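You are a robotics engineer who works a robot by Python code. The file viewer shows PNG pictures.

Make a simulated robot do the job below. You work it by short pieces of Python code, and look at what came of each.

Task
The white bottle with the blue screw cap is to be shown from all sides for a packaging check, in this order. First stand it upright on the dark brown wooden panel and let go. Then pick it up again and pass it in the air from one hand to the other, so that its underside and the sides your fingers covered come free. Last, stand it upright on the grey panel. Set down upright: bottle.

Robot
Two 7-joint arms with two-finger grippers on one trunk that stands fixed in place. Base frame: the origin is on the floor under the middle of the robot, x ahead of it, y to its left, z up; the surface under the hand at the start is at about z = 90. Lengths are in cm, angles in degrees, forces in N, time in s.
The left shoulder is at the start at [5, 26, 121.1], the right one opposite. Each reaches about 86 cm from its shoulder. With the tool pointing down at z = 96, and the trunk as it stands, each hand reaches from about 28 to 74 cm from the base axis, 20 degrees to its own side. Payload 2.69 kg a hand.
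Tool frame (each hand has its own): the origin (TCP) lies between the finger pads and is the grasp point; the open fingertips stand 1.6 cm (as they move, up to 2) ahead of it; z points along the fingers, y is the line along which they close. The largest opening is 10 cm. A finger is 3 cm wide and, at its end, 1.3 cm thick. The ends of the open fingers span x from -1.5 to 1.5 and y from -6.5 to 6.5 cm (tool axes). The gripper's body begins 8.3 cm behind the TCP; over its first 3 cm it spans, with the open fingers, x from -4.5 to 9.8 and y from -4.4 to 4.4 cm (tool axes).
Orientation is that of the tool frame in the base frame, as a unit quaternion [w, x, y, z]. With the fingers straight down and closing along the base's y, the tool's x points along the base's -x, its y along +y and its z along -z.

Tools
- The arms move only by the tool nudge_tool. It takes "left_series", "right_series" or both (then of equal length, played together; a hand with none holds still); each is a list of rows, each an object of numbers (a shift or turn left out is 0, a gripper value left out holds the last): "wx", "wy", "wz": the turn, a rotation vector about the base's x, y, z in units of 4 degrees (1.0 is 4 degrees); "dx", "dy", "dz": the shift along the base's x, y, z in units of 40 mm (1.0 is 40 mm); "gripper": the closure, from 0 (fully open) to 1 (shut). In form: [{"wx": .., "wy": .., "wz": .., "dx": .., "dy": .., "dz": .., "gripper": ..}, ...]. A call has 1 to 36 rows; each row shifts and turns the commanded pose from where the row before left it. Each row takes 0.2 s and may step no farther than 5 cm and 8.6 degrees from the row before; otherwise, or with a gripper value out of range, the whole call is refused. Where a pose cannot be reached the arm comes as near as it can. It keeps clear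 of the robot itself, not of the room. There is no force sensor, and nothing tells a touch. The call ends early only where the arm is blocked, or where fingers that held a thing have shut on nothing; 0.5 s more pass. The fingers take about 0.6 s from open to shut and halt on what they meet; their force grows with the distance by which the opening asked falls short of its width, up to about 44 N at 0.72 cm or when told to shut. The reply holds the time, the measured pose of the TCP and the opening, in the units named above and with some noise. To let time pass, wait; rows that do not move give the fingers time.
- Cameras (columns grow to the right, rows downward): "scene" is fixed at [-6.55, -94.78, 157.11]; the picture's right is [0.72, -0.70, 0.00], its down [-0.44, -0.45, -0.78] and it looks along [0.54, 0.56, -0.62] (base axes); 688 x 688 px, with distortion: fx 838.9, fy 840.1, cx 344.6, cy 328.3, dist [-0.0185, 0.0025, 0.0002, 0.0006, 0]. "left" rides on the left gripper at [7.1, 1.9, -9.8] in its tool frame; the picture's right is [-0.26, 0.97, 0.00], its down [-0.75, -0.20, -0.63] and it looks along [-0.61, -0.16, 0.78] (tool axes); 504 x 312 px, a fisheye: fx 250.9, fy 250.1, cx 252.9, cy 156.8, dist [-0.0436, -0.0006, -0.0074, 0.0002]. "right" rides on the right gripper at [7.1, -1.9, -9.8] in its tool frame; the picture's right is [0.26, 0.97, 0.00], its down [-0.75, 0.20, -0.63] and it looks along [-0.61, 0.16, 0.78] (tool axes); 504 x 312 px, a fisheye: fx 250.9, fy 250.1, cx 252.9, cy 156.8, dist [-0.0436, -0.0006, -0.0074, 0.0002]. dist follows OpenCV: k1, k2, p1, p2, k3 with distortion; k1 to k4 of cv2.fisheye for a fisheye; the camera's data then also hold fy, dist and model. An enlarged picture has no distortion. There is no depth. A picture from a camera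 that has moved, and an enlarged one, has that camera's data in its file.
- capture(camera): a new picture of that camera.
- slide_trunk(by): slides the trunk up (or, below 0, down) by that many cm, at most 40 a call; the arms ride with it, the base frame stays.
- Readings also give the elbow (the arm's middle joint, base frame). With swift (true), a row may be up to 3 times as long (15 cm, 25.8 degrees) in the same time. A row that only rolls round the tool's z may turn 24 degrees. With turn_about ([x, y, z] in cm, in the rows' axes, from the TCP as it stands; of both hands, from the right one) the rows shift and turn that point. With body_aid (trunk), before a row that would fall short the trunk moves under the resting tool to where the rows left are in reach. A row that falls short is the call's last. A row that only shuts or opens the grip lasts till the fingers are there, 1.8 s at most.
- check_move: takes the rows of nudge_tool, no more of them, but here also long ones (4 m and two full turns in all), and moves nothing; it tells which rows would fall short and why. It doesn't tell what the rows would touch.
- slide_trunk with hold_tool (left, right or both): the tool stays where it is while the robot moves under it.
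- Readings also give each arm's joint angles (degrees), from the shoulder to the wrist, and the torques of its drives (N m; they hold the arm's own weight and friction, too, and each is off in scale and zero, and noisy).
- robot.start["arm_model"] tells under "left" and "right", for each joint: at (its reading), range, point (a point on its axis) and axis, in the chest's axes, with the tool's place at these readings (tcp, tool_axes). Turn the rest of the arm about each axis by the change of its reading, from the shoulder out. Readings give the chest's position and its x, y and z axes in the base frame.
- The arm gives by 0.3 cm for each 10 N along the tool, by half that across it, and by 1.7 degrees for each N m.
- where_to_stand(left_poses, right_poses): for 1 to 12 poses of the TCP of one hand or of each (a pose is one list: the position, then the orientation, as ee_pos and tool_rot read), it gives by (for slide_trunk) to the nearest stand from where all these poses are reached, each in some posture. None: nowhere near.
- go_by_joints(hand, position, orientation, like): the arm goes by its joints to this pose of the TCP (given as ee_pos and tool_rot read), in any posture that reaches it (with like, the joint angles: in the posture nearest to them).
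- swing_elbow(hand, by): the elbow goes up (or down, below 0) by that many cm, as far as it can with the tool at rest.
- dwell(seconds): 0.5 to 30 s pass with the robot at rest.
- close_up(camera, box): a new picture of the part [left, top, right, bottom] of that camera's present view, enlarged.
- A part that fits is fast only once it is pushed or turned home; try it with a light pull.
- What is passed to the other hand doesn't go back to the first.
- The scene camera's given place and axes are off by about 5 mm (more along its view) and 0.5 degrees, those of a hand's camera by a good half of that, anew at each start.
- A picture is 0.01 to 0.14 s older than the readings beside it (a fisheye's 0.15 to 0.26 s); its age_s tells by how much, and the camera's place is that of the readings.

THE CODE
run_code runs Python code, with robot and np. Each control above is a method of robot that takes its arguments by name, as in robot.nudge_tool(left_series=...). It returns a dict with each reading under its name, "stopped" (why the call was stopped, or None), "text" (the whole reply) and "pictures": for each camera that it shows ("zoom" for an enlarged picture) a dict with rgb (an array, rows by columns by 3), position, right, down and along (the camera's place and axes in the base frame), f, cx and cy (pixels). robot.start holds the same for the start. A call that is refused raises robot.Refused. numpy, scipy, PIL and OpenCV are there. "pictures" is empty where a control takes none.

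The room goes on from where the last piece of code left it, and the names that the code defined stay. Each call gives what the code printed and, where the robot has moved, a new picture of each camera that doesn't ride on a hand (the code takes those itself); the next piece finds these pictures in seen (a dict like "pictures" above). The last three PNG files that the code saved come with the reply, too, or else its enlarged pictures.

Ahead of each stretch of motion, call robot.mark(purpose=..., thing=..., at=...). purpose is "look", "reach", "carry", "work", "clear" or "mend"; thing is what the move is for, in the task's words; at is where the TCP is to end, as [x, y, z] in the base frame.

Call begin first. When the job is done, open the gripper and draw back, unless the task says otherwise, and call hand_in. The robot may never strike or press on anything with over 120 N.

Request:
begin()

```text
The code runs in /workdir/runs/start0.
t: 0.0
left_ee_pos: [37.49, -3.39, 118.75]
left_tool_rot: [0.0, -0.001, 1.0, 0.0]
left_width: 9.99
left_joint angles: [115.6, 7.7, -86.2, 93.8, -64.1, 95.2, -91.9]
left_joint torques: [16.79, 2.8, 5.15, -2.39, 0.06, 0.06, 0.03]
left_elbow: [34.42, 28.47, 135.44]
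right_ee_pos: [33.68, -42.42, 114.82]
right_tool_rot: [0.0, -0.001, 1.0, 0.0]
right_width: 9.99
right_joint angles: [3.5, 102.2, 16.5, 120.1, -69.1, 100.6, -146.6]
right_joint torques: [4.63, 11.14, 6.8, -2.22, -0.1, 0.03, -0.09]
right_elbow: [6.49, -58.16, 129.09]
trunk travel left (down, up): [-26.9, 5.3]
chest position: [0.06, -0.05, 121.06]
chest axes: [[1.0, 0.0004, 0.0], [-0.0004, 1.0, 0.0], [0.0, 0.0, 1.0]]
at 0 s; pictures: scene
```

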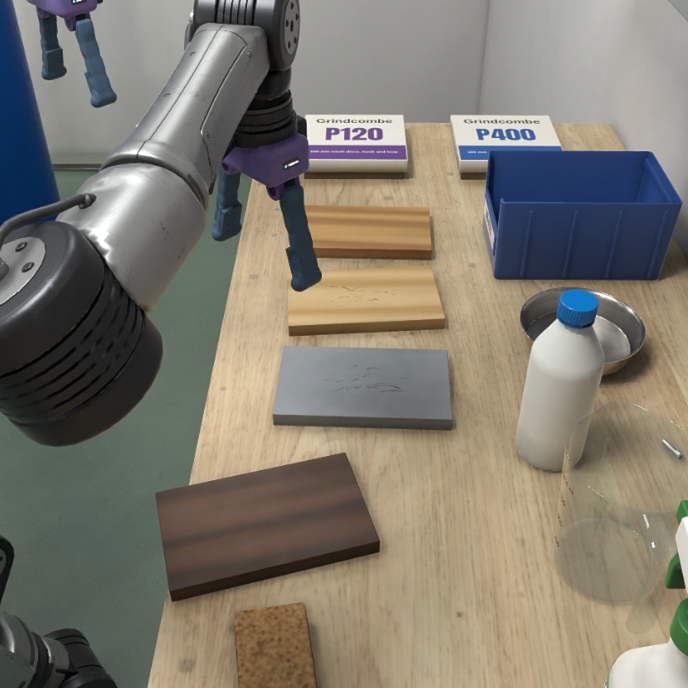

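```python
import numpy as np, cv2, json
from PIL import Image
print(robot.start.keys())
print(robot.start['arm_model'])
P={}
for c in ['scene','left','right']:
    r=robot.capture(camera=c)
    p=r['pictures'][c]; P[c]=p
    print(c,{k:v for k,v in p.items() if k!='rgb'})
    Image.fromarray(p['rgb']).resize((p['rgb'].shape[1]*2,p['rgb'].shape[0]*2),Image.LANCZOS).save(f'{c}0.png')
print(r['text'])
```

```text
dict_keys(['stopped', 'text', 't', 'left_ee_pos', 'left_tool_rot', 'left_width', 'left_joint angles', 'left_joint torques', 'left_elbow', 'right_ee_pos', 'right_tool_rot', 'right_width', 'right_joint angles', 'right_joint torques', 'right_elbow', 'trunk travel left (down, up)', 'chest position', 'chest axes', 'pictures', 'arm_model'])
{'left': {'at': [115.63, 7.74, -86.15, 93.76, -64.09, 95.15, -91.85], 'range': [[-66.0, 170.0], [-23.0, 147.0], [-147.0, 147.0], [2.0, 144.0], [-164.0, 164.0], [-115.0, 115.0], [-172.0, 172.0]], 'point': [[5.0, 19.14, 0.0], [5.0, 26.0, 0.0], [13.85, 27.33, 4.24], [34.67, 28.47, 14.38], [36.8, 18.41, 16.17], [37.53, -3.25, 18.14], [37.53, -3.25, 12.64]], 'axis': [[0.0, -1.0, 0.0], [-0.4325, 0.0, 0.9016], [-0.8934, -0.1346, -0.4286], [0.4397, -0.0665, -0.8957], [-0.0333, 0.9954, -0.0902], [0.9994, 0.0334, 0.0002], [-0.0002, 0.0004, 1.0]], 'slides': [False, False, False, False, False, False, False], 'tcp': [37.53, -3.26, -2.36], 'tool_axes': [[-1.0, -0.0011, -0.0002], [-0.0011, 1.0, -0.0004], [0.0002, -0.0004, -1.0]]}, 'right': {'at': [3.49, 102.21, 16.54, 120.12, -69.05, 100.64, -146.57], 'range': [[-66.0, 170.0], [-23.0, 147.0], [-147.0, 147.0], [2.0, 144.0], [-164.0, 164.0], [-115.0, 115.0], [-172.0, 172.0]], 'point': [[5.0, -19.14, 0.0], [5.0, -26.0, 0.0], [4.87, -35.68, 2.09], [6.46, -58.13, 7.64], [15.77, -54.21, 10.23], [33.6, -42.4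, 14.26], [33.6, -42.4, 8.76]], 'axis': [[0.0, -1.0, 0.0], [-0.9981, 0.0, -0.0609], [-0.0129, -0.9774, 0.2111], [-0.3413, 0.2027, 0.9178], [0.8195, 0.5425, 0.1849], [-0.552, 0.8338, 0.0001], [0.0001, 0.0002, -1.0]], 'slides': [False, False, False, False, False, False, False], 'tcp': [33.6, -42.4, -6.24], 'tool_axes': [[-1.0, -0.0014, -0.0001], [-0.0014, 1.0, 0.0002], [0.0001, 0.0002, -1.0]]}}
scene {'position': array([ -6.55, -94.78, 157.11]), 'right': array([ 0.7175, -0.6966,  0.    ]), 'down': array([-0.4352, -0.4483, -0.7808]), 'along': array([ 0.5439,  0.5602, -0.6248]), 'f': 838.9, 'cx': 344.6, 'cy': 328.3, 'fy': 840.1, 'dist': array([-0.0185,  0.0025,  0.0002,  0.0006,  0.    ]), 'model': 'radial', 'age_s': 0.042}
left {'position': array([ 30.37,  -1.38, 128.47]), 'right': array([2.556e-01, 9.668e-01, 1.000e-04]), 'down': array([ 0.7511, -0.1986,  0.6296]), 'along': array([ 0.6087, -0.1609, -0.7769]), 'f': 250.9, 'cx': 252.9, 'cy': 156.8, 'fy': 250.1, 'dist': array([-0.0436, -0.0006, -0.0074,  0.0002]), 'model': 'fisheye', 'age_s': 0.207}
right {'position': array([ 26.45, -44.18, 124.77]), 'right': array([-2.618e-01,  9.651e-01, -1.000e-04]), 'down': array([0.7491, 0.2034, 0.6304]), 'along': array([ 0.6085,  0.1649, -0.7762]), 'f': 250.9, 'cx': 252.9, 'cy': 156.8, 'fy': 250.1, 'dist': array([-0.0436, -0.0006, -0.0074,  0.0002]), 'model': 'fisheye', 'age_s': 0.21}
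taken
at 0 s; pictures: scene0.png, left0.png, right0.png
```

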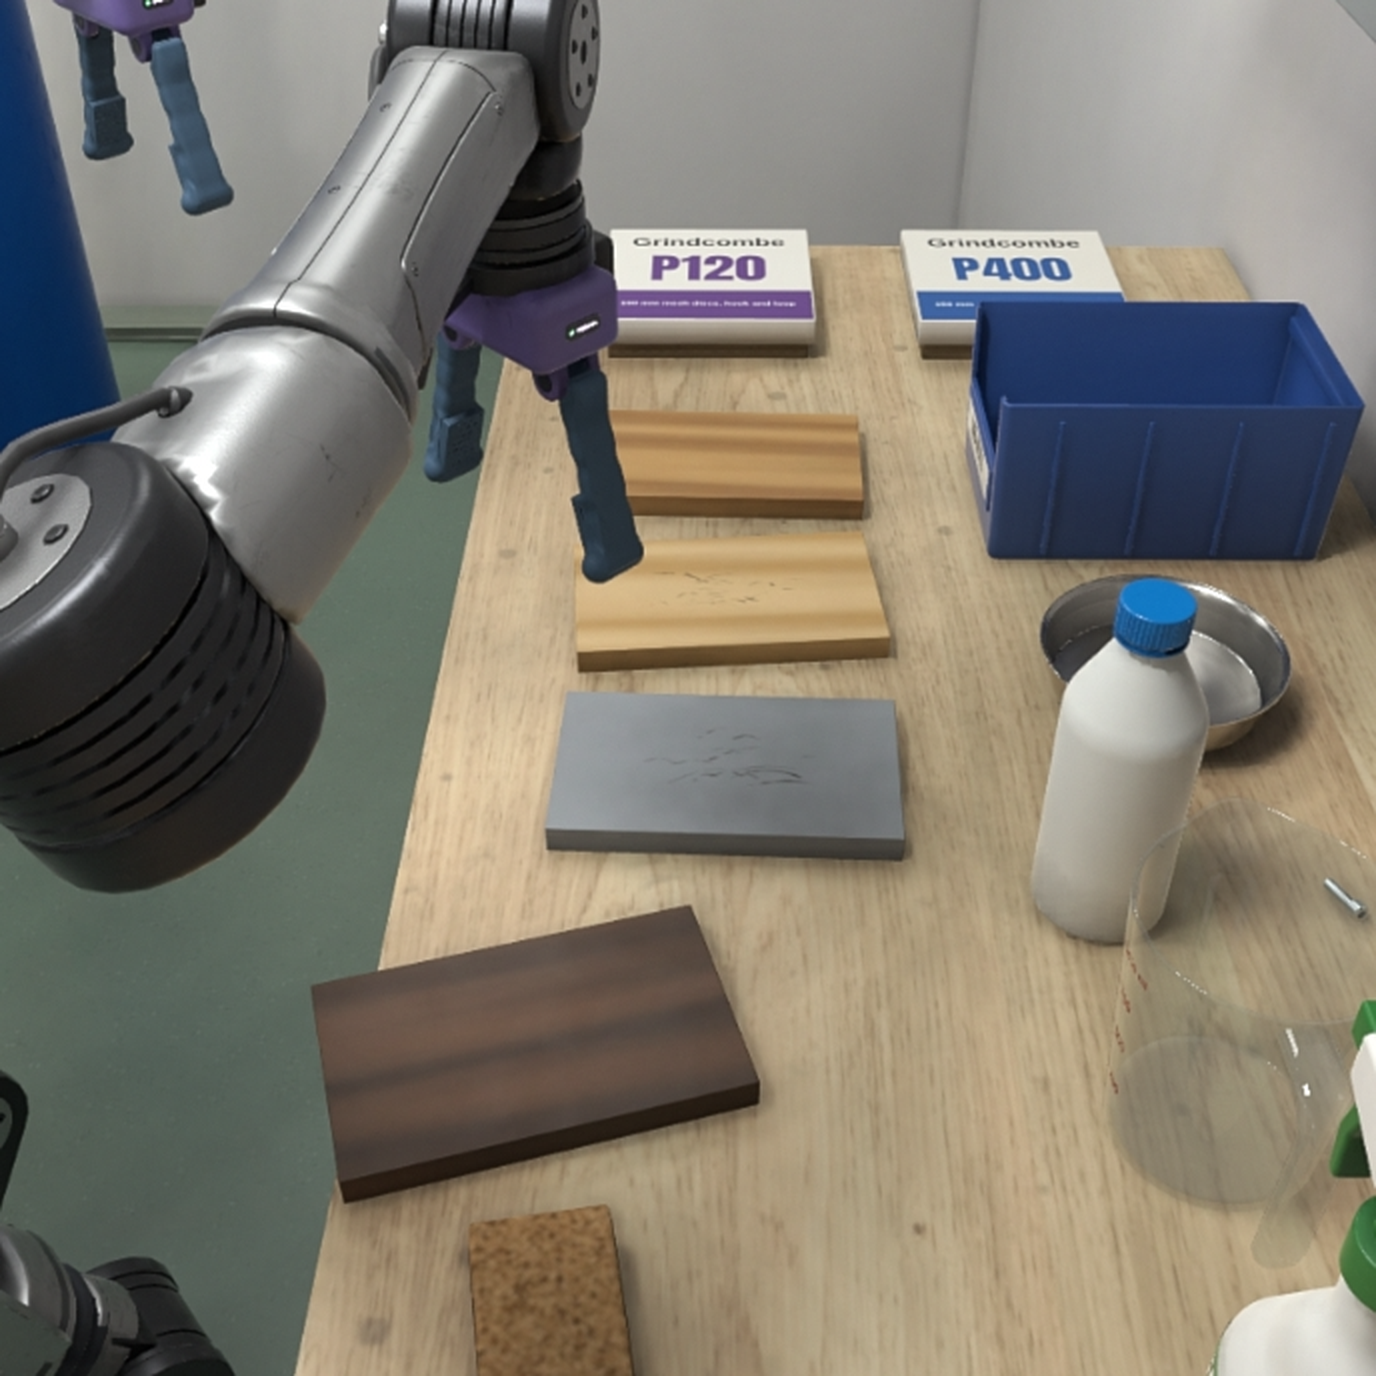

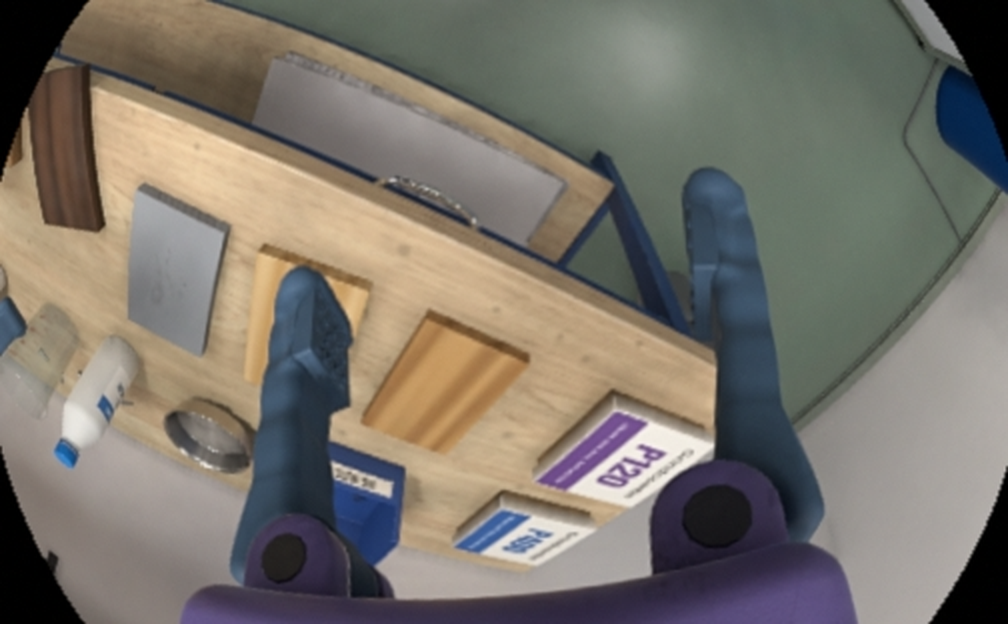

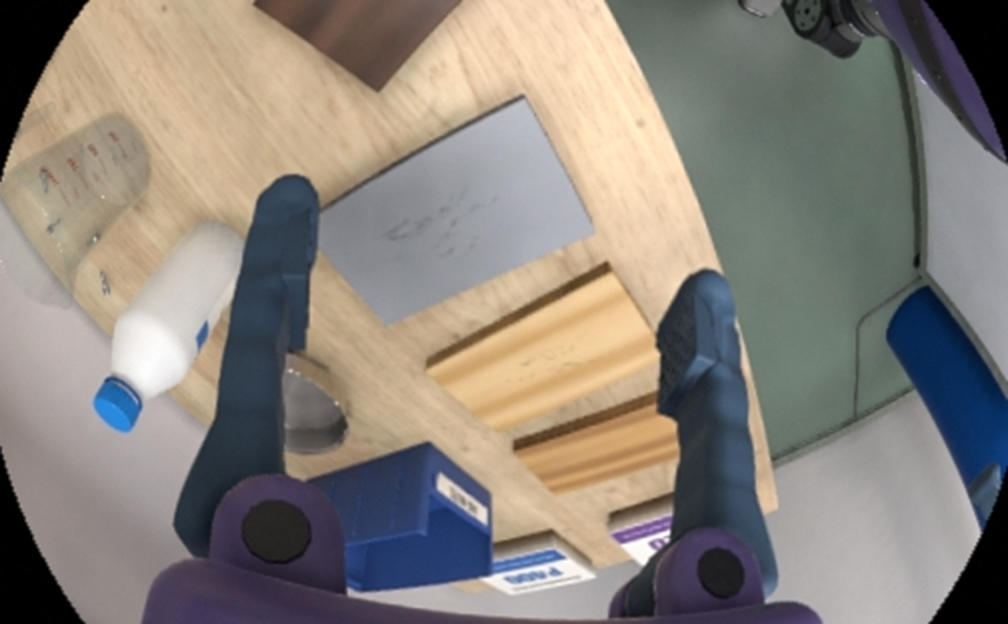

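```python
from scipy.spatial.transform import Rotation as Rot
def Kof(p): return np.array([[p['f'],0,p['cx']],[0,p.get('fy',p['f']),p['cy']],[0,0,1.]])
def Rof(p): return np.array([p['right'],p['down'],p['along']],float).T
def ray(p,uv):
    uv=np.array(uv,float).reshape(1,1,2); K=Kof(p)
    m=p.get('model')
    if m=='fisheye': 
        x=(uv[0,0]-K[:2,2])/np.array([K[0,0],K[1,1]]); td=np.linalg.norm(x); k=p['dist']; th=td
        for _ in range(50):
            th=td/(1+k[0]*th**2+k[1]*th**4+k[2]*th**6+k[3]*th**8)
        d=np.r_[np.sin(th)*x/max(td,1e-9),np.cos(th)]
    elif m=='radial':
        n=cv2.undistortPoints(uv,K,np.array(p['dist'],float))[0,0]; d=np.r_[n,1]
    else:
        d=np.r_[(uv[0,0]-K[:2,2])/np.array([K[0,0],K[1,1]]),1]
    d=Rof(p)@d
    return np.array(p['position'],float), d/np.linalg.norm(d)
def proj(p,X):
    X=np.atleast_2d(np.array(X,float)); c=(X-p['position'])@Rof(p); K=Kof(p); m=p.get('model')
    if m=='fisheye':
        r=np.linalg.norm(c[:,:2],axis=1); th=np.arctan2(r,c[:,2]); k=p['dist']
        td=th*(1+k[0]*th**2+k[1]*th**4+k[2]*th**6+k[3]*th**8); n=c[:,:2]*(td/np.maximum(r,1e-9))[:,None]
        return n*[K[0,0],K[1,1]]+K[:2,2]
    if m=='radial':
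        return cv2.projectPoints(c,np.zeros(3),np.zeros(3),K,np.array(p['dist'],float))[0][:,0]
    return c[:,:2]/c[:,2:]*[K[0,0],K[1,1]]+K[:2,2]
def onz(p,uv,z):
    o,d=ray(p,uv); return o+d*(z-o[2])/d[2]
def tri(obs):
    A=np.zeros((3,3));b=np.zeros(3);rs=[ray(p,uv) for p,uv in obs]
    for o,d in rs:
        M=np.eye(3)-np.outer(d,d);A+=M;b+=M@o
    X=np.linalg.solve(A,b)
    return X,[round(float(np.linalg.norm(np.cross(X-o,d))),2) for o,d in rs]
np.set_printoptions(precision=2,suppress=True)
S,L,R=P['scene'],P['left'],P['right']
h=lambda u,v:((u+.5)/2-.5,(v+.5)/2-.5)
print('grey corners')
print(tri([(S,h(547,822)),(R,h(523,97)),(L,h(137,192))]))
print(tri([(S,h(567,692)),(R,h(595,231)),(L,h(225,235))]))
print(tri([(S,h(895,701)),(R,h(389,324)),(L,h(201,355))]))
print(tri([(S,h(905,839)),(L,h(128,316))]))
print('cap',tri([(S,h(1157,599)),(R,h(113,408)),(L,h(65,457))]))
print('dark',tri([(S,h(691,906)),(R,h(378,90)),(L,h(100,231))]))
Z={}
for n,c,b in [('a','scene',[470,260,688,478]),('b','scene',[140,320,480,660]),('c','right',[0,50,180,230])]:
    r=robot.close_up(camera=c,box=b); Z[n]=r['pictures']['zoom']; print({k:v for k,v in Z[n].items() if k!='rgb'},Z[n]['rgb'].shape)
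    Image.fromarray(Z[n]['rgb']).save(f'z{n}.png')
```

```text
grey corners
(array([ 34.57, -40.86,  91.28]), [0.16, 0.35, 0.21])
(array([ 43.1 , -32.69,  91.12]), [0.11, 0.18, 0.11])
(array([ 56.82, -47.13,  90.9 ]), [0.28, 0.23, 0.28])
(array([ 48.13, -55.42,  90.93]), [0.2, 0.2])
cap (array([ 53.78, -64.51, 109.27]), [0.29, 0.25, 0.28])
dark (array([ 36.24, -50.72,  90.84]), [0.14, 0.19, 0.1])
{'position': array([ -6.55, -94.78, 157.11]), 'right': array([ 0.72, -0.7 ,  0.  ]), 'down': array([-0.44, -0.45, -0.78]), 'along': array([ 0.54,  0.56, -0.62]), 'f': 2636.0, 'cx': -394.1, 'cy': 215.9, 'age_s': 0.042} (688, 688, 3)
{'position': array([ -6.55, -94.78, 157.11]), 'right': array([ 0.72, -0.7 ,  0.  ]), 'down': array([-0.44, -0.45, -0.78]), 'along': array([ 0.54,  0.56, -0.62]), 'f': 1691.3, 'cx': 414.3, 'cy': 17.0, 'age_s': 0.042} (688, 688, 3)
{'position': array([ 26.45, -44.18, 124.77]), 'right': array([-0.26,  0.97, -0.  ]), 'down': array([0.75, 0.2 , 0.63]), 'along': array([ 0.61,  0.16, -0.78]), 'f': 117.5, 'cx': 251.8, 'cy': 251.8, 'age_s': 0.21} (504, 504, 3)
at 0 s; pictures: za.png, zb.png, zc.png
```

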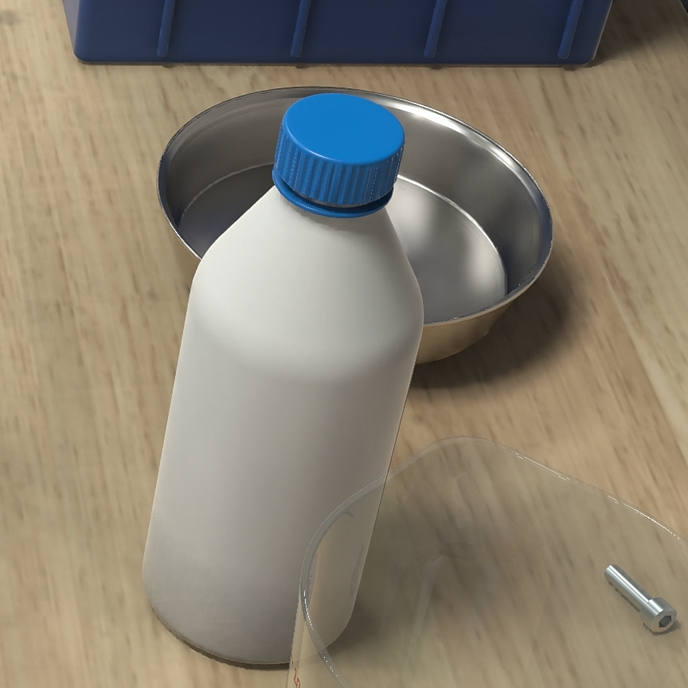

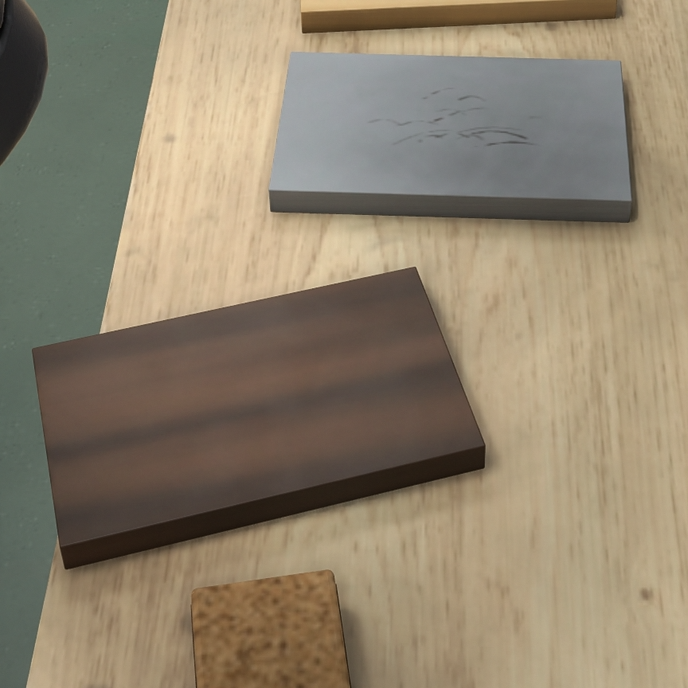

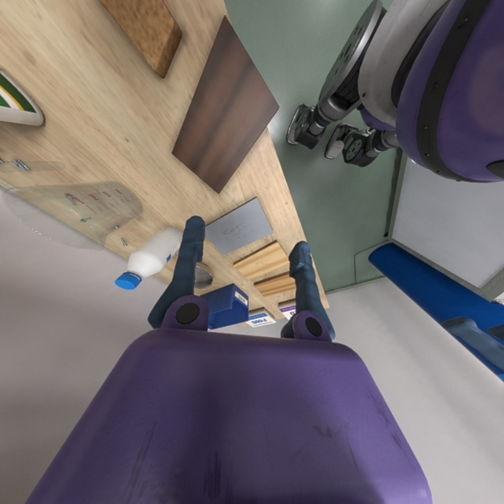

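```python
A,B,C=Z['a'],Z['b'],Z['c']
zt=91.0
dk=[onz(B,uv,zt) for uv in [(32,349),(415,267),(485,446),(62,545)]]
gr=[onz(B,uv,zt) for uv in [(291,52),(622,61),(631,201),(270,190)]]
for q in (dk,gr):
    print(np.array(q),np.mean(q,0),[np.linalg.norm(q[i]-q[(i+1)%4]).round(2) for i in range(4)])
def zat(p,uv,xy):
    o,d=ray(p,uv); t=np.dot(np.array(xy)[:2]-o[:2],d[:2])/np.dot(d[:2],d[:2]); return o+t*d
print('thick',zat(B,(485,468),dk[2]),zat(B,(65,569),dk[3]),zat(B,(630,221),gr[2]),zat(B,(271,212),gr[3]))
print('dark tri',tri([(B,(32,349)),(C,(279,108))]),tri([(B,(415,267)),(C,(219,193))]),tri([(B,(485,446)),(C,(172,153))]),tri([(B,(62,545)),(C,(225,15))]))
print('cap',tri([(A,(343,128)),(R,h(113,408)),(L,h(65,457))]))
cap=tri([(A,(343,128)),(R,h(113,408)),(L,h(65,457))])[0]
for z in (89,89.3,89.6,90): print(z,'base front',onz(A,(243,665),z))
cz=onz(A,(343,128),109.27);print(cz)
def rad(p,uv,c):
    o,d=ray(p,uv); X=zat(p,uv,c); return np.linalg.norm(X[:2]-c[:2]).round(2),X[2].round(2)
for uv in [(282,128),(405,133),(274,175),(394,195),(205,255),(415,275),(190,300),(423,320),(170,410),(400,430),(143,580),(358,600)]:
    print(uv,rad(A,uv,cz))
# top-down map
def topmap(p,z,x0=0,x1=90,y0=-100,y1=10,s=8):
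    xs=np.arange(x1,x0,-1/s); ys=np.arange(y1,y0,-1/s)
    Y,X=np.meshgrid(ys,xs); uv=proj(p,np.c_[X.ravel(),Y.ravel(),np.full(X.size,z)]).reshape(*X.shape,2).astype(np.float32)
    im=cv2.remap(p['rgb'],uv[...,0],uv[...,1],cv2.INTER_LINEAR)
    for x in range(x0,x1,10):
        cv2.line(im,(0,(x1-x)*s),(im.shape[1],(x1-x)*s),(255,255,0),1); cv2.putText(im,str(x),(2,(x1-x)*s-2),0,.5,(255,0,0),1)
    for y in range(y0,y1,10):
        cv2.line(im,((y1-y)*s,0),((y1-y)*s,im.shape[0]),(255,255,0),1); cv2.putText(im,str(y),((y1-y)*s+2,12),0,.5,(255,0,0),1)
    return im
Image.fromarray(topmap(S,89.3)).save('top.png')
r=robot.close_up(camera='scene',box=[430,370,688,688]); Z['d']=r['pictures']['zoom']; Image.fromarray(Z['d']['rgb']).save('zd.png')
Image.fromarray(C['rgb'][0:330,0:330]).resize((1320,1320),Image.LANCZOS).save('zc2.png')
```

```text
[[ 18.62 -41.28  91.  ]
 [ 36.31 -50.69  91.  ]
 [ 30.69 -61.25  91.  ]
 [ 13.13 -51.75  91.  ]] [ 24.69 -51.24  91.  ] [np.float64(20.03), np.float64(11.96), np.float64(19.96), np.float64(11.82)]
[[ 43.23 -32.72  91.  ]
 [ 57.06 -47.33  91.  ]
 [ 48.27 -55.46  91.  ]
 [ 34.56 -40.95  91.  ]] [ 45.78 -44.11  91.  ] [np.float64(20.12), np.float64(11.97), np.float64(19.96), np.float64(11.95)]
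thick [ 30.72 -61.28  89.3 ] [ 13.04 -51.71  89.18] [ 48.3  -55.51  89.45] [ 34.53 -40.93  89.28]
dark tri (array([ 18.52, -41.23,  91.06]), [0.13, 0.13]) (array([ 36.12, -50.65,  90.98]), [0.19, 0.19]) (array([ 30.55, -61.28,  91.1 ]), [0.08, 0.08]) (array([ 12.88, -51.87,  91.4 ]), [0.18, 0.18])
cap (array([ 53.81, -64.58, 109.22]), [0.24, 0.22, 0.26])
89 base front [ 51.26 -66.43  89.  ]
89.3 base front [ 51.   -66.55  89.3 ]
89.6 base front [ 50.75 -66.68  89.6 ]
90 base front [ 50.41 -66.84  90.  ]
[ 54.1  -64.39 109.27]
(282, 128) (np.float64(1.76), np.float64(108.87))
(405, 133) (np.float64(1.79), np.float64(109.56))
(274, 175) (np.float64(1.72), np.float64(107.06))
(394, 195) (np.float64(1.9), np.float64(107.22))
(205, 255) (np.float64(3.33), np.float64(103.5))
(415, 275) (np.float64(3.06), np.float64(104.41))
(190, 300) (np.float64(3.54), np.float64(101.57))
(423, 320) (np.float64(3.62), np.float64(102.76))
(170, 410) (np.float64(3.54), np.float64(96.72))
(400, 430) (np.float64(3.78), np.float64(98.09))
(143, 580) (np.float64(3.41), np.float64(88.53))
(358, 600) (np.float64(3.84), np.float64(90.1))
at 0 s; pictures: top.png, zd.png, zc2.png
```

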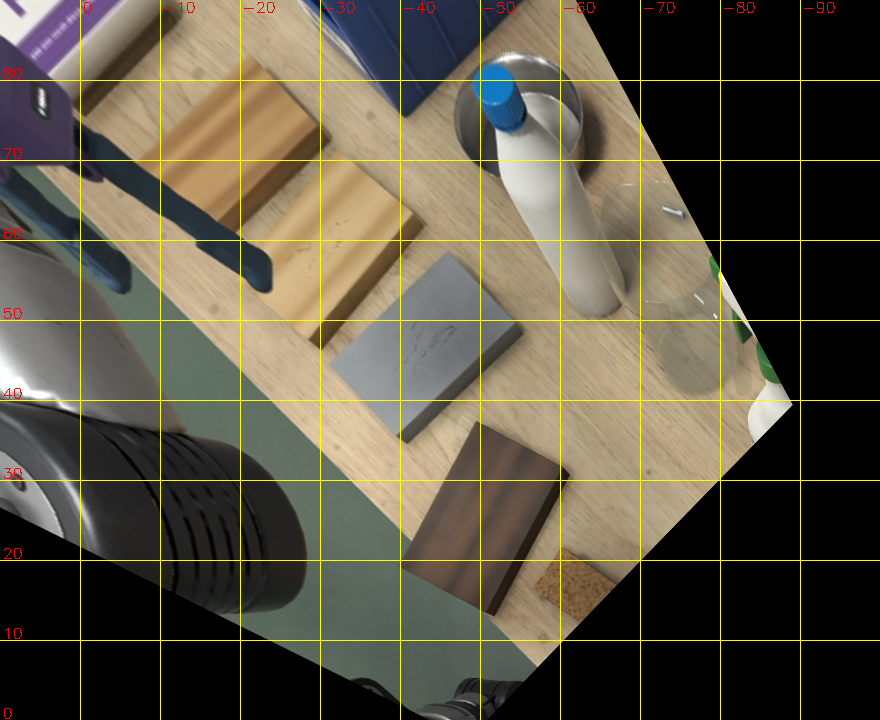

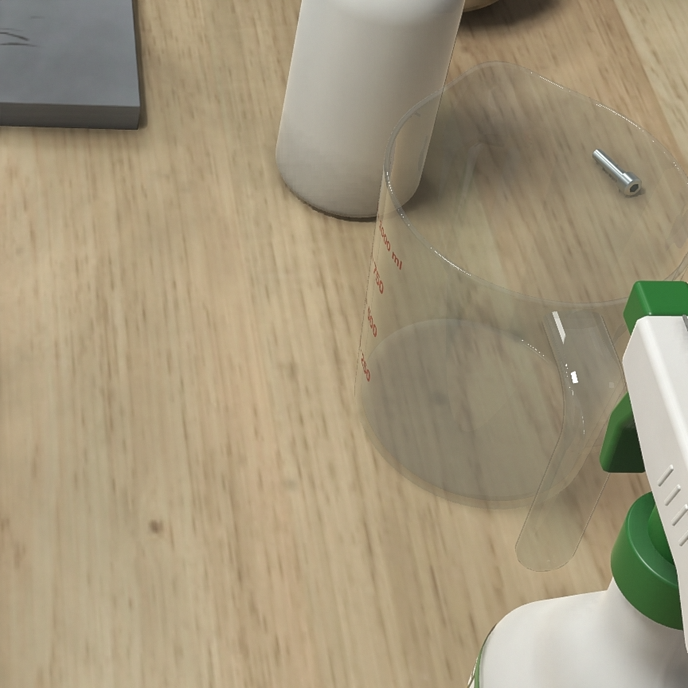

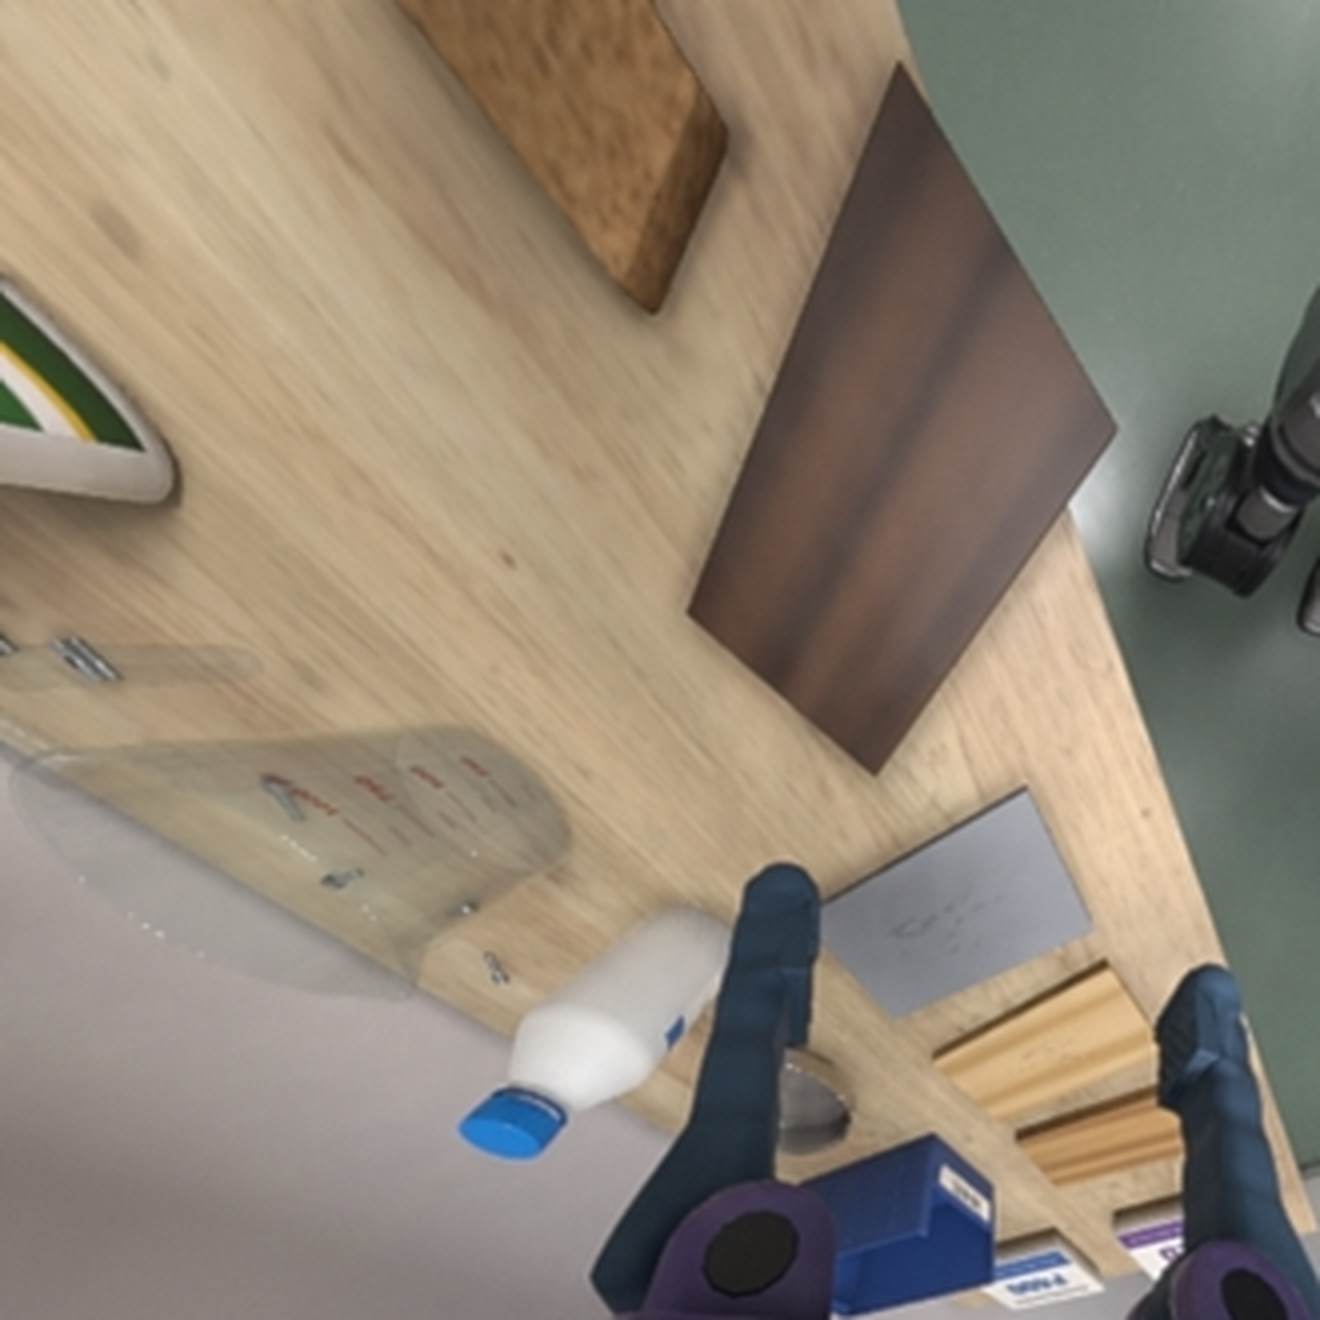

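```python
AM=robot.start['arm_model']
def fk(hand,q,cz=121.06,full=False):
    m=AM[hand]; Rm=np.eye(3); t=np.zeros(3); pts=[]; axs=[]
    for i in range(7):
        a=np.array(m['axis'][i]);a=a/np.linalg.norm(a); p=np.array(m['point'][i])
        pts.append(Rm@p+t+[0,0,cz]); axs.append(Rm@a)
        Ri=Rot.from_rotvec(a*np.radians(q[i]-m['at'][i])).as_matrix()
        t=t+Rm@(p-Ri@p); Rm=Rm@Ri
    pos=Rm@np.array(m['tcp'])+t+[0,0,cz]; Rt=Rm@np.array(m['tool_axes']).T
    return (pos,Rt,np.array(pts),np.array(axs)) if full else (pos,Rt)
def side(yaw,pitch=0,up=True):
    y,p=np.radians([yaw,pitch]); z=np.array([np.cos(y)*np.cos(p),np.sin(y)*np.cos(p),-np.sin(p)])
    x=np.array([np.cos(y)*np.sin(p),np.sin(y)*np.sin(p),np.cos(p)])*(1 if up else -1)
    return Rot.from_matrix(np.c_[x,np.cross(z,x),z])
def Q(r): q=r.as_quat(); return [float(q[3]),float(q[0]),float(q[1]),float(q[2])]
def RQ(q): return Rot.from_quat([q[1],q[2],q[3],q[0]])
for xy in [(45.8,-44.1),(44,-42.2),(42.5,-40.6),(42.8,-39.5),(43,-38.5),(42,-37)]:
    for yaw in (-65,-80):
        r=robot.where_to_stand(left_poses=[[xy[0],xy[1],101]+Q(side(yaw,0))])
        print(xy,yaw,r['text'])
for xy in [(24.7,-51.2),(21,-47.5)]:
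    r=robot.where_to_stand(left_poses=[[xy[0],xy[1],101]+Q(side(-90,0))]); print(xy,r['text'])
print(r)
```

```text
(45.8, -44.1) -65 by: None
(45.8, -44.1) -80 by: None
(44, -42.2) -65 by: None
(44, -42.2) -80 by: None
(42.5, -40.6) -65 by: None
(42.5, -40.6) -80 by: -20.0
(42.8, -39.5) -65 by: -20.0
(42.8, -39.5) -80 by: -20.0
(43, -38.5) -65 by: -20.0
(43, -38.5) -80 by: -20.0
(42, -37) -65 by: -20.0
(42, -37) -80 by: -20.0
(24.7, -51.2) by: None
(21, -47.5) by: None
{'stopped': None, 'text': 'by: None', 'by': None, 'pictures': {}}
at 0 s; pictures: scene
```

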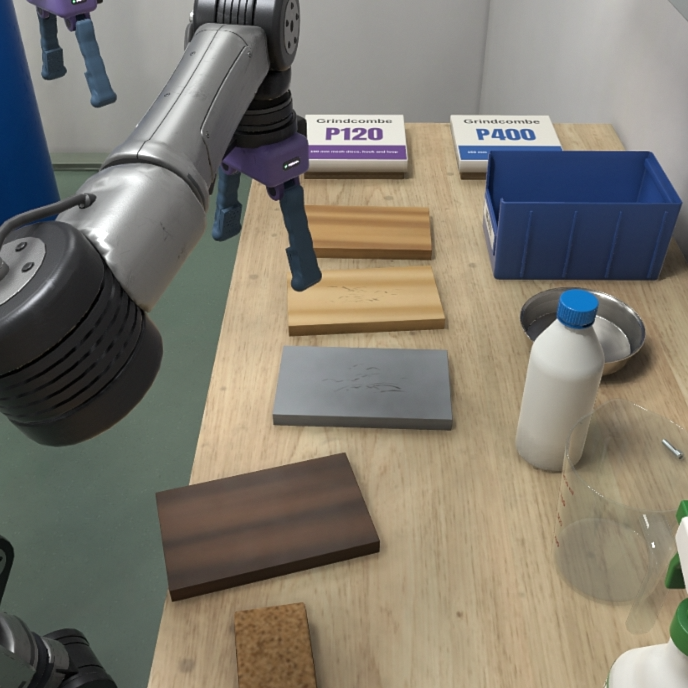

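```python
import time
t0=time.time()
for z in (97,102,106,110,114,118,121):
    print(z,[robot.where_to_stand(left_poses=[[43,y,z]+Q(side(-80,0))])['by'] for y in (-30,-34,-37,-39,-40,-40.5,-41)])
print(time.time()-t0)
r=robot.close_up(camera='scene',box=[190,130,360,300]); Z['g']=r['pictures']['zoom']; Image.fromarray(Z['g']['rgb']).save('zg.png')
D=Z['d']
base=np.array([onz(D,uv,89.3) for uv in [(357,395),(372,450),(420,492),(480,508),(530,502),(400,330),(450,318)]])
def circ(P2):
    P2=np.array(P2)[:,:2]; s=np.linalg.lstsq(np.c_[2*P2,np.ones(len(P2))],(P2**2).sum(1),rcond=None)[0]; r=np.sqrt(s[2]+s[0]**2+s[1]**2); return s[:2],r,np.linalg.norm(P2-s[:2],axis=1)-r
print(circ(base))
for z in (102,103,104,105,106):
    print(z,circ([onz(D,uv,z) for uv in [(385,165),(402,120),(400,215),(470,275),(570,304),(650,135),(680,170)]]),onz(D,(495,62),z))
```

```text
97 [-10.0, -20.0, -20.0, -20.0, -20.0, -20.0, None]
102 [-10.0, -20.0, -20.0, -20.0, -20.0, -20.0, -20.0]
106 [0.0, -10.0, -10.0, -10.0, -10.0, -10.0, None]
110 [0.0, -10.0, -10.0, -10.0, -10.0, -10.0, -10.0]
114 [0.0, 0.0, 0.0, 0.0, 0.0, 0.0, None]
118 [0.0, 0.0, 0.0, 0.0, 0.0, 0.0, None]
121 [0.0, 0.0, 0.0, 0.0, 0.0, 0.0, 0.0]
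6.201009035110474
(array([ 45.51, -77.01]), np.float64(5.007435013308963), array([-0.17,  0.1 ,  0.14, -0.03, -0.11, -0.11,  0.15]))
102 (array([ 47.39, -76.35]), np.float64(6.158320995974274), array([ 0.01, -0.06,  0.08, -0.02, -0.03,  0.03, -0.01])) [ 52.56 -71.14 102.  ]
103 (array([ 46.42, -76.68]), np.float64(6.046575015281133), array([ 0.01, -0.06,  0.07, -0.02, -0.03,  0.03, -0.01])) [ 51.48 -71.57 103.  ]
104 (array([ 45.44, -77.02]), np.float64(5.934829034588676), array([ 0.01, -0.06,  0.07, -0.02, -0.02,  0.03, -0.01])) [ 50.41 -72.   104.  ]
105 (array([ 44.46, -77.35]), np.float64(5.823083053895772), array([ 0.01, -0.06,  0.07, -0.02, -0.02,  0.03, -0.01])) [ 49.34 -72.42 105.  ]
106 (array([ 43.48, -77.69]), np.float64(5.711337073204227), array([ 0.01, -0.06,  0.07, -0.02, -0.02,  0.03, -0.01])) [ 48.27 -72.85 106.  ]
at 0 s; pictures: scene, zg.png
```

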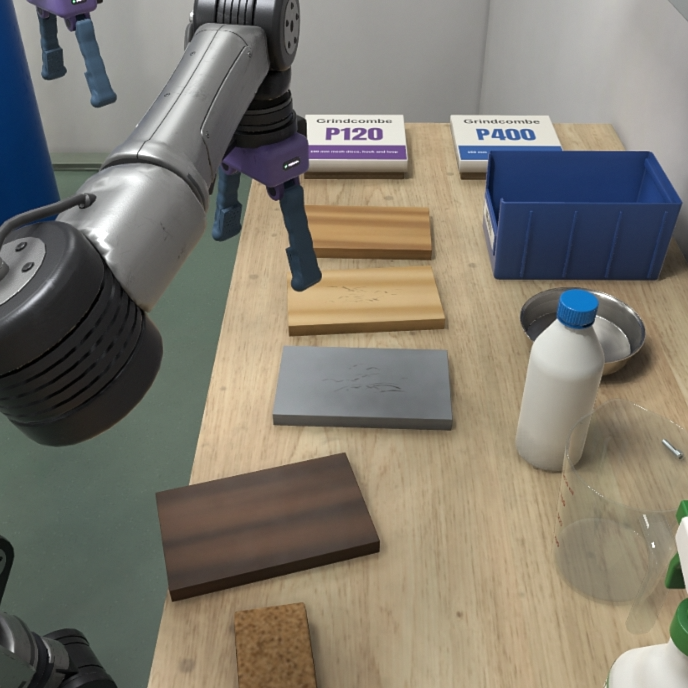

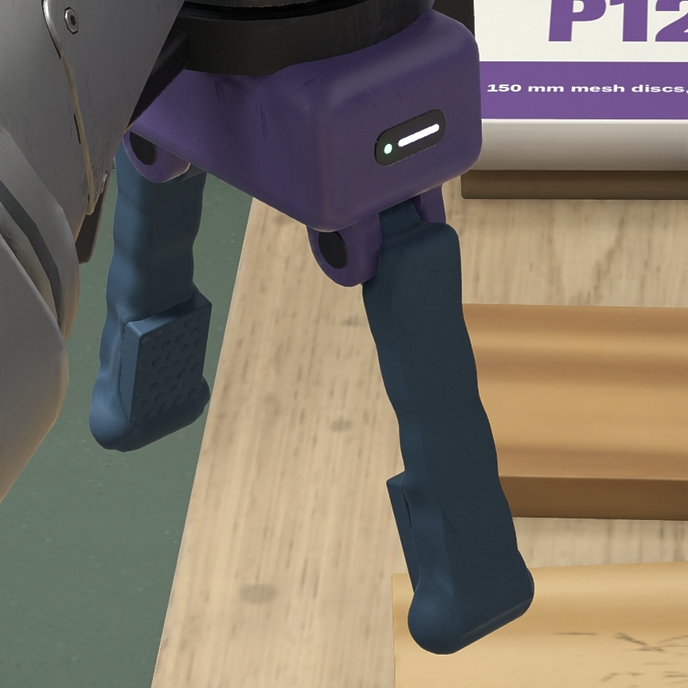

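```python
G=Z['g']; tcp=np.array([33.66,-42.44,114.82])
def onx(p,uv,x):
    o,d=ray(p,uv); return o+d*(x-o[0])/d[0]
for n,uv,dx in [('padtop far',(140,337),-1.2),('padtop far2',(211,304),1.2),('padbot far',(131,425),-1.2),('padbot far2',(202,392),1.2),('tip far',(108,435),-1),('pivot far',(143,148),-1.2),('pivot near',(333,250),-1.2),('tip near',(432,630),-1),('padtop near',(387,483),-1.2),('padbot near',(406,563),-1.2)]:
    print(n,onx(G,uv,tcp[0]+dx)-tcp)
from scipy.optimize import least_squares
def ik(hand,pos,rot,q0,cz=121.06,w=0.002,qn=None):
    rg=np.array(AM[hand]['range']); qn=np.array(q0 if qn is None else qn,float)
    def f(q):
        p,Rt=fk(hand,q,cz); return np.r_[p-pos,np.degrees((Rot.from_matrix(Rt)*rot.inv()).as_rotvec())*.3,w*(q-qn)]
    s=least_squares(f,np.clip(q0,rg[:,0]+.01,rg[:,1]-.01),bounds=(rg[:,0],rg[:,1]))
    return s.x,np.linalg.norm(s.fun[:6])
from scipy.spatial.transform import Slerp
def follow(hand,q,way,cz=121.06,n=12,show=True):
    p,Rt=fk(hand,q,cz); r=Rot.from_matrix(Rt)
    for P1,r1 in way:
        sl=Slerp([0,1],Rot.concatenate([r,r1])); em=0
        for s in np.linspace(0,1,n+1)[1:]:
            q,e=ik(hand,p+(np.array(P1)-p)*s,sl(s),q,cz); em=max(em,e)
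        f=fk(hand,q,cz,True)
        if show: print(np.array(P1),'turn',round(np.degrees((r1*r.inv()).magnitude())),'q',q.round(0),'err',round(em,2),round(e,2),'elbow',f[2][3].round(0),'wrist',f[2][5].round(0))
        p=np.array(P1,float);r=r1
    return q
qR=np.array(robot.start['right_joint angles']);qL=np.array(robot.start['left_joint angles'])
for up in (True,False):
  for pit in (10,25):
    print('up',up,pit)
    follow('right',qR,[([46,-55,103],side(-50,pit,up)),([54,-64.6,100],side(-50,pit,up)),([26,-52,102],side(0,pit,up)),([40,-30,115],side(30,pit,up))])
  follow('left',qL,[([40,-18,115],side(-85,0,up)),([40,-30,115],side(-85,0,up))])
```

```text
padtop far [-1.2   3.88  1.96]
padtop far2 [1.2  4.31 1.67]
padbot far [-1.2   4.62 -0.76]
padbot far2 [ 1.2   4.98 -1.05]
tip far [-1.    5.92 -1.72]
pivot far [-1.2   3.02  7.1 ]
pivot near [-1.2  -3.41  7.17]
tip near [-1.   -5.82 -1.43]
padtop near [-1.2  -4.78  2.03]
padbot near [-1.2  -5.28  0.19]
up True 10
[ 46 -55 103] turn 142 q [ -54.  147.  -11.  123. -164.   89. -172.] err 5.2 5.2 elbow [ 28. -44. 136.] wrist [ 31. -40. 104.]
[ 54.  -64.6 100. ] turn 0 q [ -63.  147.  -13.   95. -164.   67. -172.] err 5.19 4.68 elbow [ 30. -44. 132.] wrist [ 40. -50. 102.]
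[ 26 -52 102] turn 50 q [ -66.  147.  -16.  144. -164.  115. -172.] err 15.81 15.81 elbow [ 31. -44. 130.] wrist [ 17. -36. 103.]
[ 40 -30 115] turn 30 q [  -4.  147.    5.  144. -164.   33. -172.] err 22.09 21.21 elbow [  9. -44. 149.] wrist [ 28. -29. 127.]
up True 25
[ 46 -55 103] turn 138 q [ -44.  147.  -16.  125. -164.   71. -172.] err 6.29 6.29 elbow [ 26. -44. 139.] wrist [ 32. -41. 108.]
[ 54.  -64.6 100. ] turn 0 q [ -55.  147.  -17.   97. -164.   48. -172.] err 6.26 5.49 elbow [ 28. -44. 135.] wrist [ 41. -51. 106.]
[ 26 -52 102] turn 50 q [ -66.  147.  -16.  144. -164.  113. -172.] err 16.46 16.46 elbow [ 31. -44. 130.] wrist [ 17. -36. 103.]
[ 40 -30 115] turn 30 q [   1.  147.    1.  144. -164.   18. -172.] err 22.72 21.05 elbow [  6. -44. 149.] wrist [ 27. -30. 129.]
[ 40 -18 115] turn 123 q [ 86.  18. -97. 109. -52.  -9. -44.] err 0.0 0.0 elbow [ 37.  34. 119.] wrist [ 38.   2. 115.]
[ 40 -30 115] turn 0 q [ 88.  -3. -98.  89. -48. -11. -43.] err 0.0 0.0 elbow [ 38.  22. 120.] wrist [ 38. -10. 115.]
up False 10
[ 46 -55 103] turn 92 q [ -47.  138.   -6.  123. -164.   86.  -22.] err 0.01 0.0 elbow [ 24. -48. 136.] wrist [ 33. -40. 107.]
[ 54.  -64.6 100. ] turn 0 q [ -59.  143.   -9.   97. -164.   65.  -15.] err 0.0 0.0 elbow [ 28. -46. 133.] wrist [ 41. -49. 104.]
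[ 26 -52 102] turn 50 q [ -66.  147.  -14.  144. -164.  115.    1.] err 15.72 15.72 elbow [ 31. -44. 130.] wrist [ 17. -35. 103.]
[ 40 -30 115] turn 30 q [  80.  109.  -89.  144. -143.    4. -131.] err 17.52 0.86 elbow [ -4. -58. 123.] wrist [ 23. -41. 118.]
up False 25
[ 46 -55 103] turn 80 q [ 127.   83. -147.  124. -164.   82.  -73.] err 0.2 0.2 elbow [ 10. -59. 123.] wrist [ 34. -41. 112.]
[ 54.  -64.6 100. ] turn 0 q [ 118.   73. -147.   97. -162.   60.  -68.] err 0.18 0.0 elbow [ 15. -57. 125.] wrist [ 42. -50. 109.]
[ 26 -52 102] turn 50 q [  72.  143. -111.  136. -138.   -9. -148.] err 1.16 0.0 elbow [-19. -48. 128.] wrist [  7. -52. 111.]
[ 40 -30 115] turn 30 q [  28.  121.  -35.  144. -130.    4. -124.] err 1.29 0.43 elbow [ -1. -55. 136.] wrist [ 24. -40. 124.]
[ 40 -18 115] turn 117 q [  76.   18.  -87.  109. -159.    6. -124.] err 0.0 0.0 elbow [ 36.  34. 114.] wrist [ 38.   2. 115.]
[ 40 -30 115] turn 0 q [  76.   -3.  -86.   89. -160.    7. -124.] err 0.0 0.0 elbow [ 37.  22. 113.] wrist [ 38. -10. 115.]
at 0 s; pictures: none, as the robot has not moved
```

```python
BOT=np.array([53.95,-64.65]); ZT=89.3; ZP=91.05; HR=11.0; PIT=15
def zax(r): return r.as_matrix()[:,2]
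r1=side(-48,PIT); g1=np.r_[BOT,ZT+HR]; pre=g1-12*zax(r1)
def ik_el(hand,pos,rot,q0,ez,cz=121.06):
    rg=np.array(AM[hand]['range'])
    def f(q):
        p,Rt,pts,_=fk(hand,q,cz,True); return np.r_[p-pos,np.degrees((Rot.from_matrix(Rt)*rot.inv()).as_rotvec())*.3,.3*(pts[3][2]-ez)]
    s=least_squares(f,np.clip(q0,rg[:,0]+.01,rg[:,1]-.01),bounds=(rg[:,0],rg[:,1])); return s.x,np.linalg.norm(s.fun)
cands={}
for ez in (104,110,116):
    for w0 in ([-150,70,60],[20,-70,-110]):
        q,e=ik_el('right',pre,r1,[0,60,0,110]+w0,ez); print('\nez',ez,q.round(0),round(e,2)); cands[(ez,w0[0])]=q
        if e>.1: continue
        r2=side(15,PIT); g2=np.array([26.5,-52.2,ZP+HR]); r3=side(35,PIT)
        follow('right',q,[(g1,r1),(g1+[-3,3,6],r1),(g2+[0,0,4],r2),(g2,r2),(g2-8*zax(r2),r2),(g2,r2),([44,-30,122],r3),(np.array([44,-30,122])-10*zax(r3)+[0,-1,0],r3)])
def rows_between(p0,r0,p1,r1,n=1,g=None):
    d=(np.array(p1)-np.array(p0))/4/n; w=np.degrees((r1*r0.inv()).as_rotvec())/4/n
    row=dict(dx=float(d[0]),dy=float(d[1]),dz=float(d[2]),wx=float(w[0]),wy=float(w[1]),wz=float(w[2]))
    if g is not None: row['gripper']=g
    return [dict(row) for _ in range(n)]
pL=np.array(robot.start['left_ee_pos']);rL=RQ(robot.start['left_tool_rot'])
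rl=side(-78,2)
c=robot.check_move(left_series=rows_between(pL,rL,[41.5,-18,118],rl)+rows_between([41.5,-18,118],rl,[44,-30,117.5],rl)+rows_between([44,-30,117.5],rl,[43,-40.2,119],rl))
print(c)
```

```text
ez 104 [ -15.   70.   14.  124. -164.   78.   73.] 5.08

ez 104 [ -10.   59.    3.  124.  -12.  -79. -104.] 0.0
[ 53.95 -64.65 100.3 ] turn 0 q [   6.   57.   -5.   98.  -11.  -61. -106.] err 0.0 0.0 elbow [  9. -54. 103.] wrist [ 41. -50. 106.]
[ 50.95 -61.65 106.3 ] turn 0 q [   1.   62.    1.  111.   -5.  -71. -109.] err 0.0 0.0 elbow [  7. -55. 106.] wrist [ 38. -47. 112.]
[ 26.5  -52.2  106.05] turn 63 q [ -66.   28.   63.  144.   58.  -27. -172.] err 8.24 8.24 elbow [-21. -43. 109.] wrist [ 11. -48. 113.]
[ 26.5  -52.2  102.05] turn 0 q [ -66.   26.   51.  140.   46.  -15. -172.] err 8.28 8.24 elbow [-21. -42. 108.] wrist [ 11. -47. 107.]
[ 19.04 -54.2  104.12] turn 0 q [ -66.   16.   61.  144.   52.  -25. -172.] err 12.18 12.18 elbow [-23. -37. 107.] wrist [  7. -47. 110.]
[ 26.5  -52.2  102.05] turn 0 q [ -66.   26.   51.  140.   46.  -15. -172.] err 11.84 8.24 elbow [-21. -42. 108.] wrist [ 11. -47. 107.]
[ 44 -30 122] turn 20 q [ -58.   81.   75.  136.   91.  -30. -172.] err 7.65 0.16 elbow [  2. -59. 119.] wrist [ 28. -41. 127.]
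[ 36.09 -36.54 124.59] turn 0 q [  29.   37.   45.  138.   90. -106. -172.] err 2.04 2.03 elbow [ 18. -47.  99.] wrist [ 19. -47. 131.]

ez 110 [  -5.   82.   -3.  123. -164.   81.   88.] 4.39

ez 110 [-10.  71.  -4. 124.  -8. -81. -92.] 0.0
[ 53.95 -64.65 100.3 ] turn 0 q [  8.  64. -13.  98.  -9. -62. -98.] err 0.0 0.0 elbow [  9. -55. 106.] wrist [ 41. -50. 106.]
[ 50.95 -61.65 106.3 ] turn 0 q [  2.  72.  -6. 111.  -2. -72. -98.] err 0.0 0.0 elbow [  7. -57. 111.] wrist [ 38. -47. 112.]
[ 26.5  -52.2  106.05] turn 63 q [ -66.   28.   63.  144.   58.  -27. -172.] err 8.24 8.24 elbow [-21. -43. 109.] wrist [ 11. -48. 113.]
[ 26.5  -52.2  102.05] turn 0 q [ -66.   26.   51.  140.   46.  -15. -172.] err 8.28 8.24 elbow [-21. -42. 108.] wrist [ 11. -47. 107.]
[ 19.04 -54.2  104.12] turn 0 q [ -66.   16.   61.  144.   52.  -25. -172.] err 12.18 12.18 elbow [-23. -37. 107.] wrist [  7. -47. 110.]
[ 26.5  -52.2  102.05] turn 0 q [ -66.   26.   51.  140.   46.  -15. -172.] err 11.84 8.24 elbow [-21. -42. 108.] wrist [ 11. -47. 107.]
[ 44 -30 122] turn 20 q [ -58.   81.   75.  136.   91.  -30. -172.] err 7.65 0.16 elbow [  2. -59. 119.] wrist [ 28. -41. 127.]
[ 36.09 -36.54 124.59] turn 0 q [  29.   37.   45.  138.   90. -106. -172.] err 2.04 2.03 elbow [ 18. -47.  99.] wrist [ 19. -47. 131.]

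ez 116 [ -66.   95.   49.  123. -164.   83.  103.] 3.61

ez 116 [  1.  82. -21. 124.  -4. -82. -80.] 0.0
[ 53.95 -64.65 100.3 ] turn 0 q [ 14.  70. -24.  98.  -7. -63. -91.] err 0.0 0.0 elbow [ 10. -57. 110.] wrist [ 41. -50. 106.]
[ 50.95 -61.65 106.3 ] turn 0 q [ 10.  80. -20. 111.   1. -72. -89.] err 0.0 0.0 elbow [  8. -58. 115.] wrist [ 38. -47. 112.]
[ 26.5  -52.2  106.05] turn 63 q [  17.  134.  -91.  126. -112.  -62.   13.] err 0.0 0.0 elbow [ -1. -51. 142.] wrist [  7. -57. 111.]
[ 26.5  -52.2  102.05] turn 0 q [  18.  127.  -94.  124. -110.  -62.    8.] err 0.0 0.0 elbow [ -1. -54. 138.] wrist [  7. -57. 107.]
[ 19.04 -54.2  104.12] turn 0 q [  16.  132. -105.  121. -118.  -75.   11.] err 0.0 0.0 elbow [ -1. -52. 141.] wrist [ -0. -59. 109.]
[ 26.5  -52.2  102.05] turn 0 q [  18.  127.  -94.  124. -110.  -62.    8.] err 0.0 0.0 elbow [ -1. -54. 138.] wrist [  7. -57. 107.]
[ 44 -30 122] turn 20 q [ 10. 141. -24. 136. -93. -28.  31.] err 0.0 0.0 elbow [  2. -48. 146.] wrist [ 28. -41. 127.]
[ 36.09 -36.54 124.59] turn 0 q [  33.  147.  -47.  136. -131.  -37.   62.] err 0.0 0.0 elbow [ -9. -45. 144.] wrist [ 20. -48. 130.]
{'stopped': None, 'text': 'every row is in reach', 'every row is in reach': '', 'pictures': {}}
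at 0 s; pictures: scene
```

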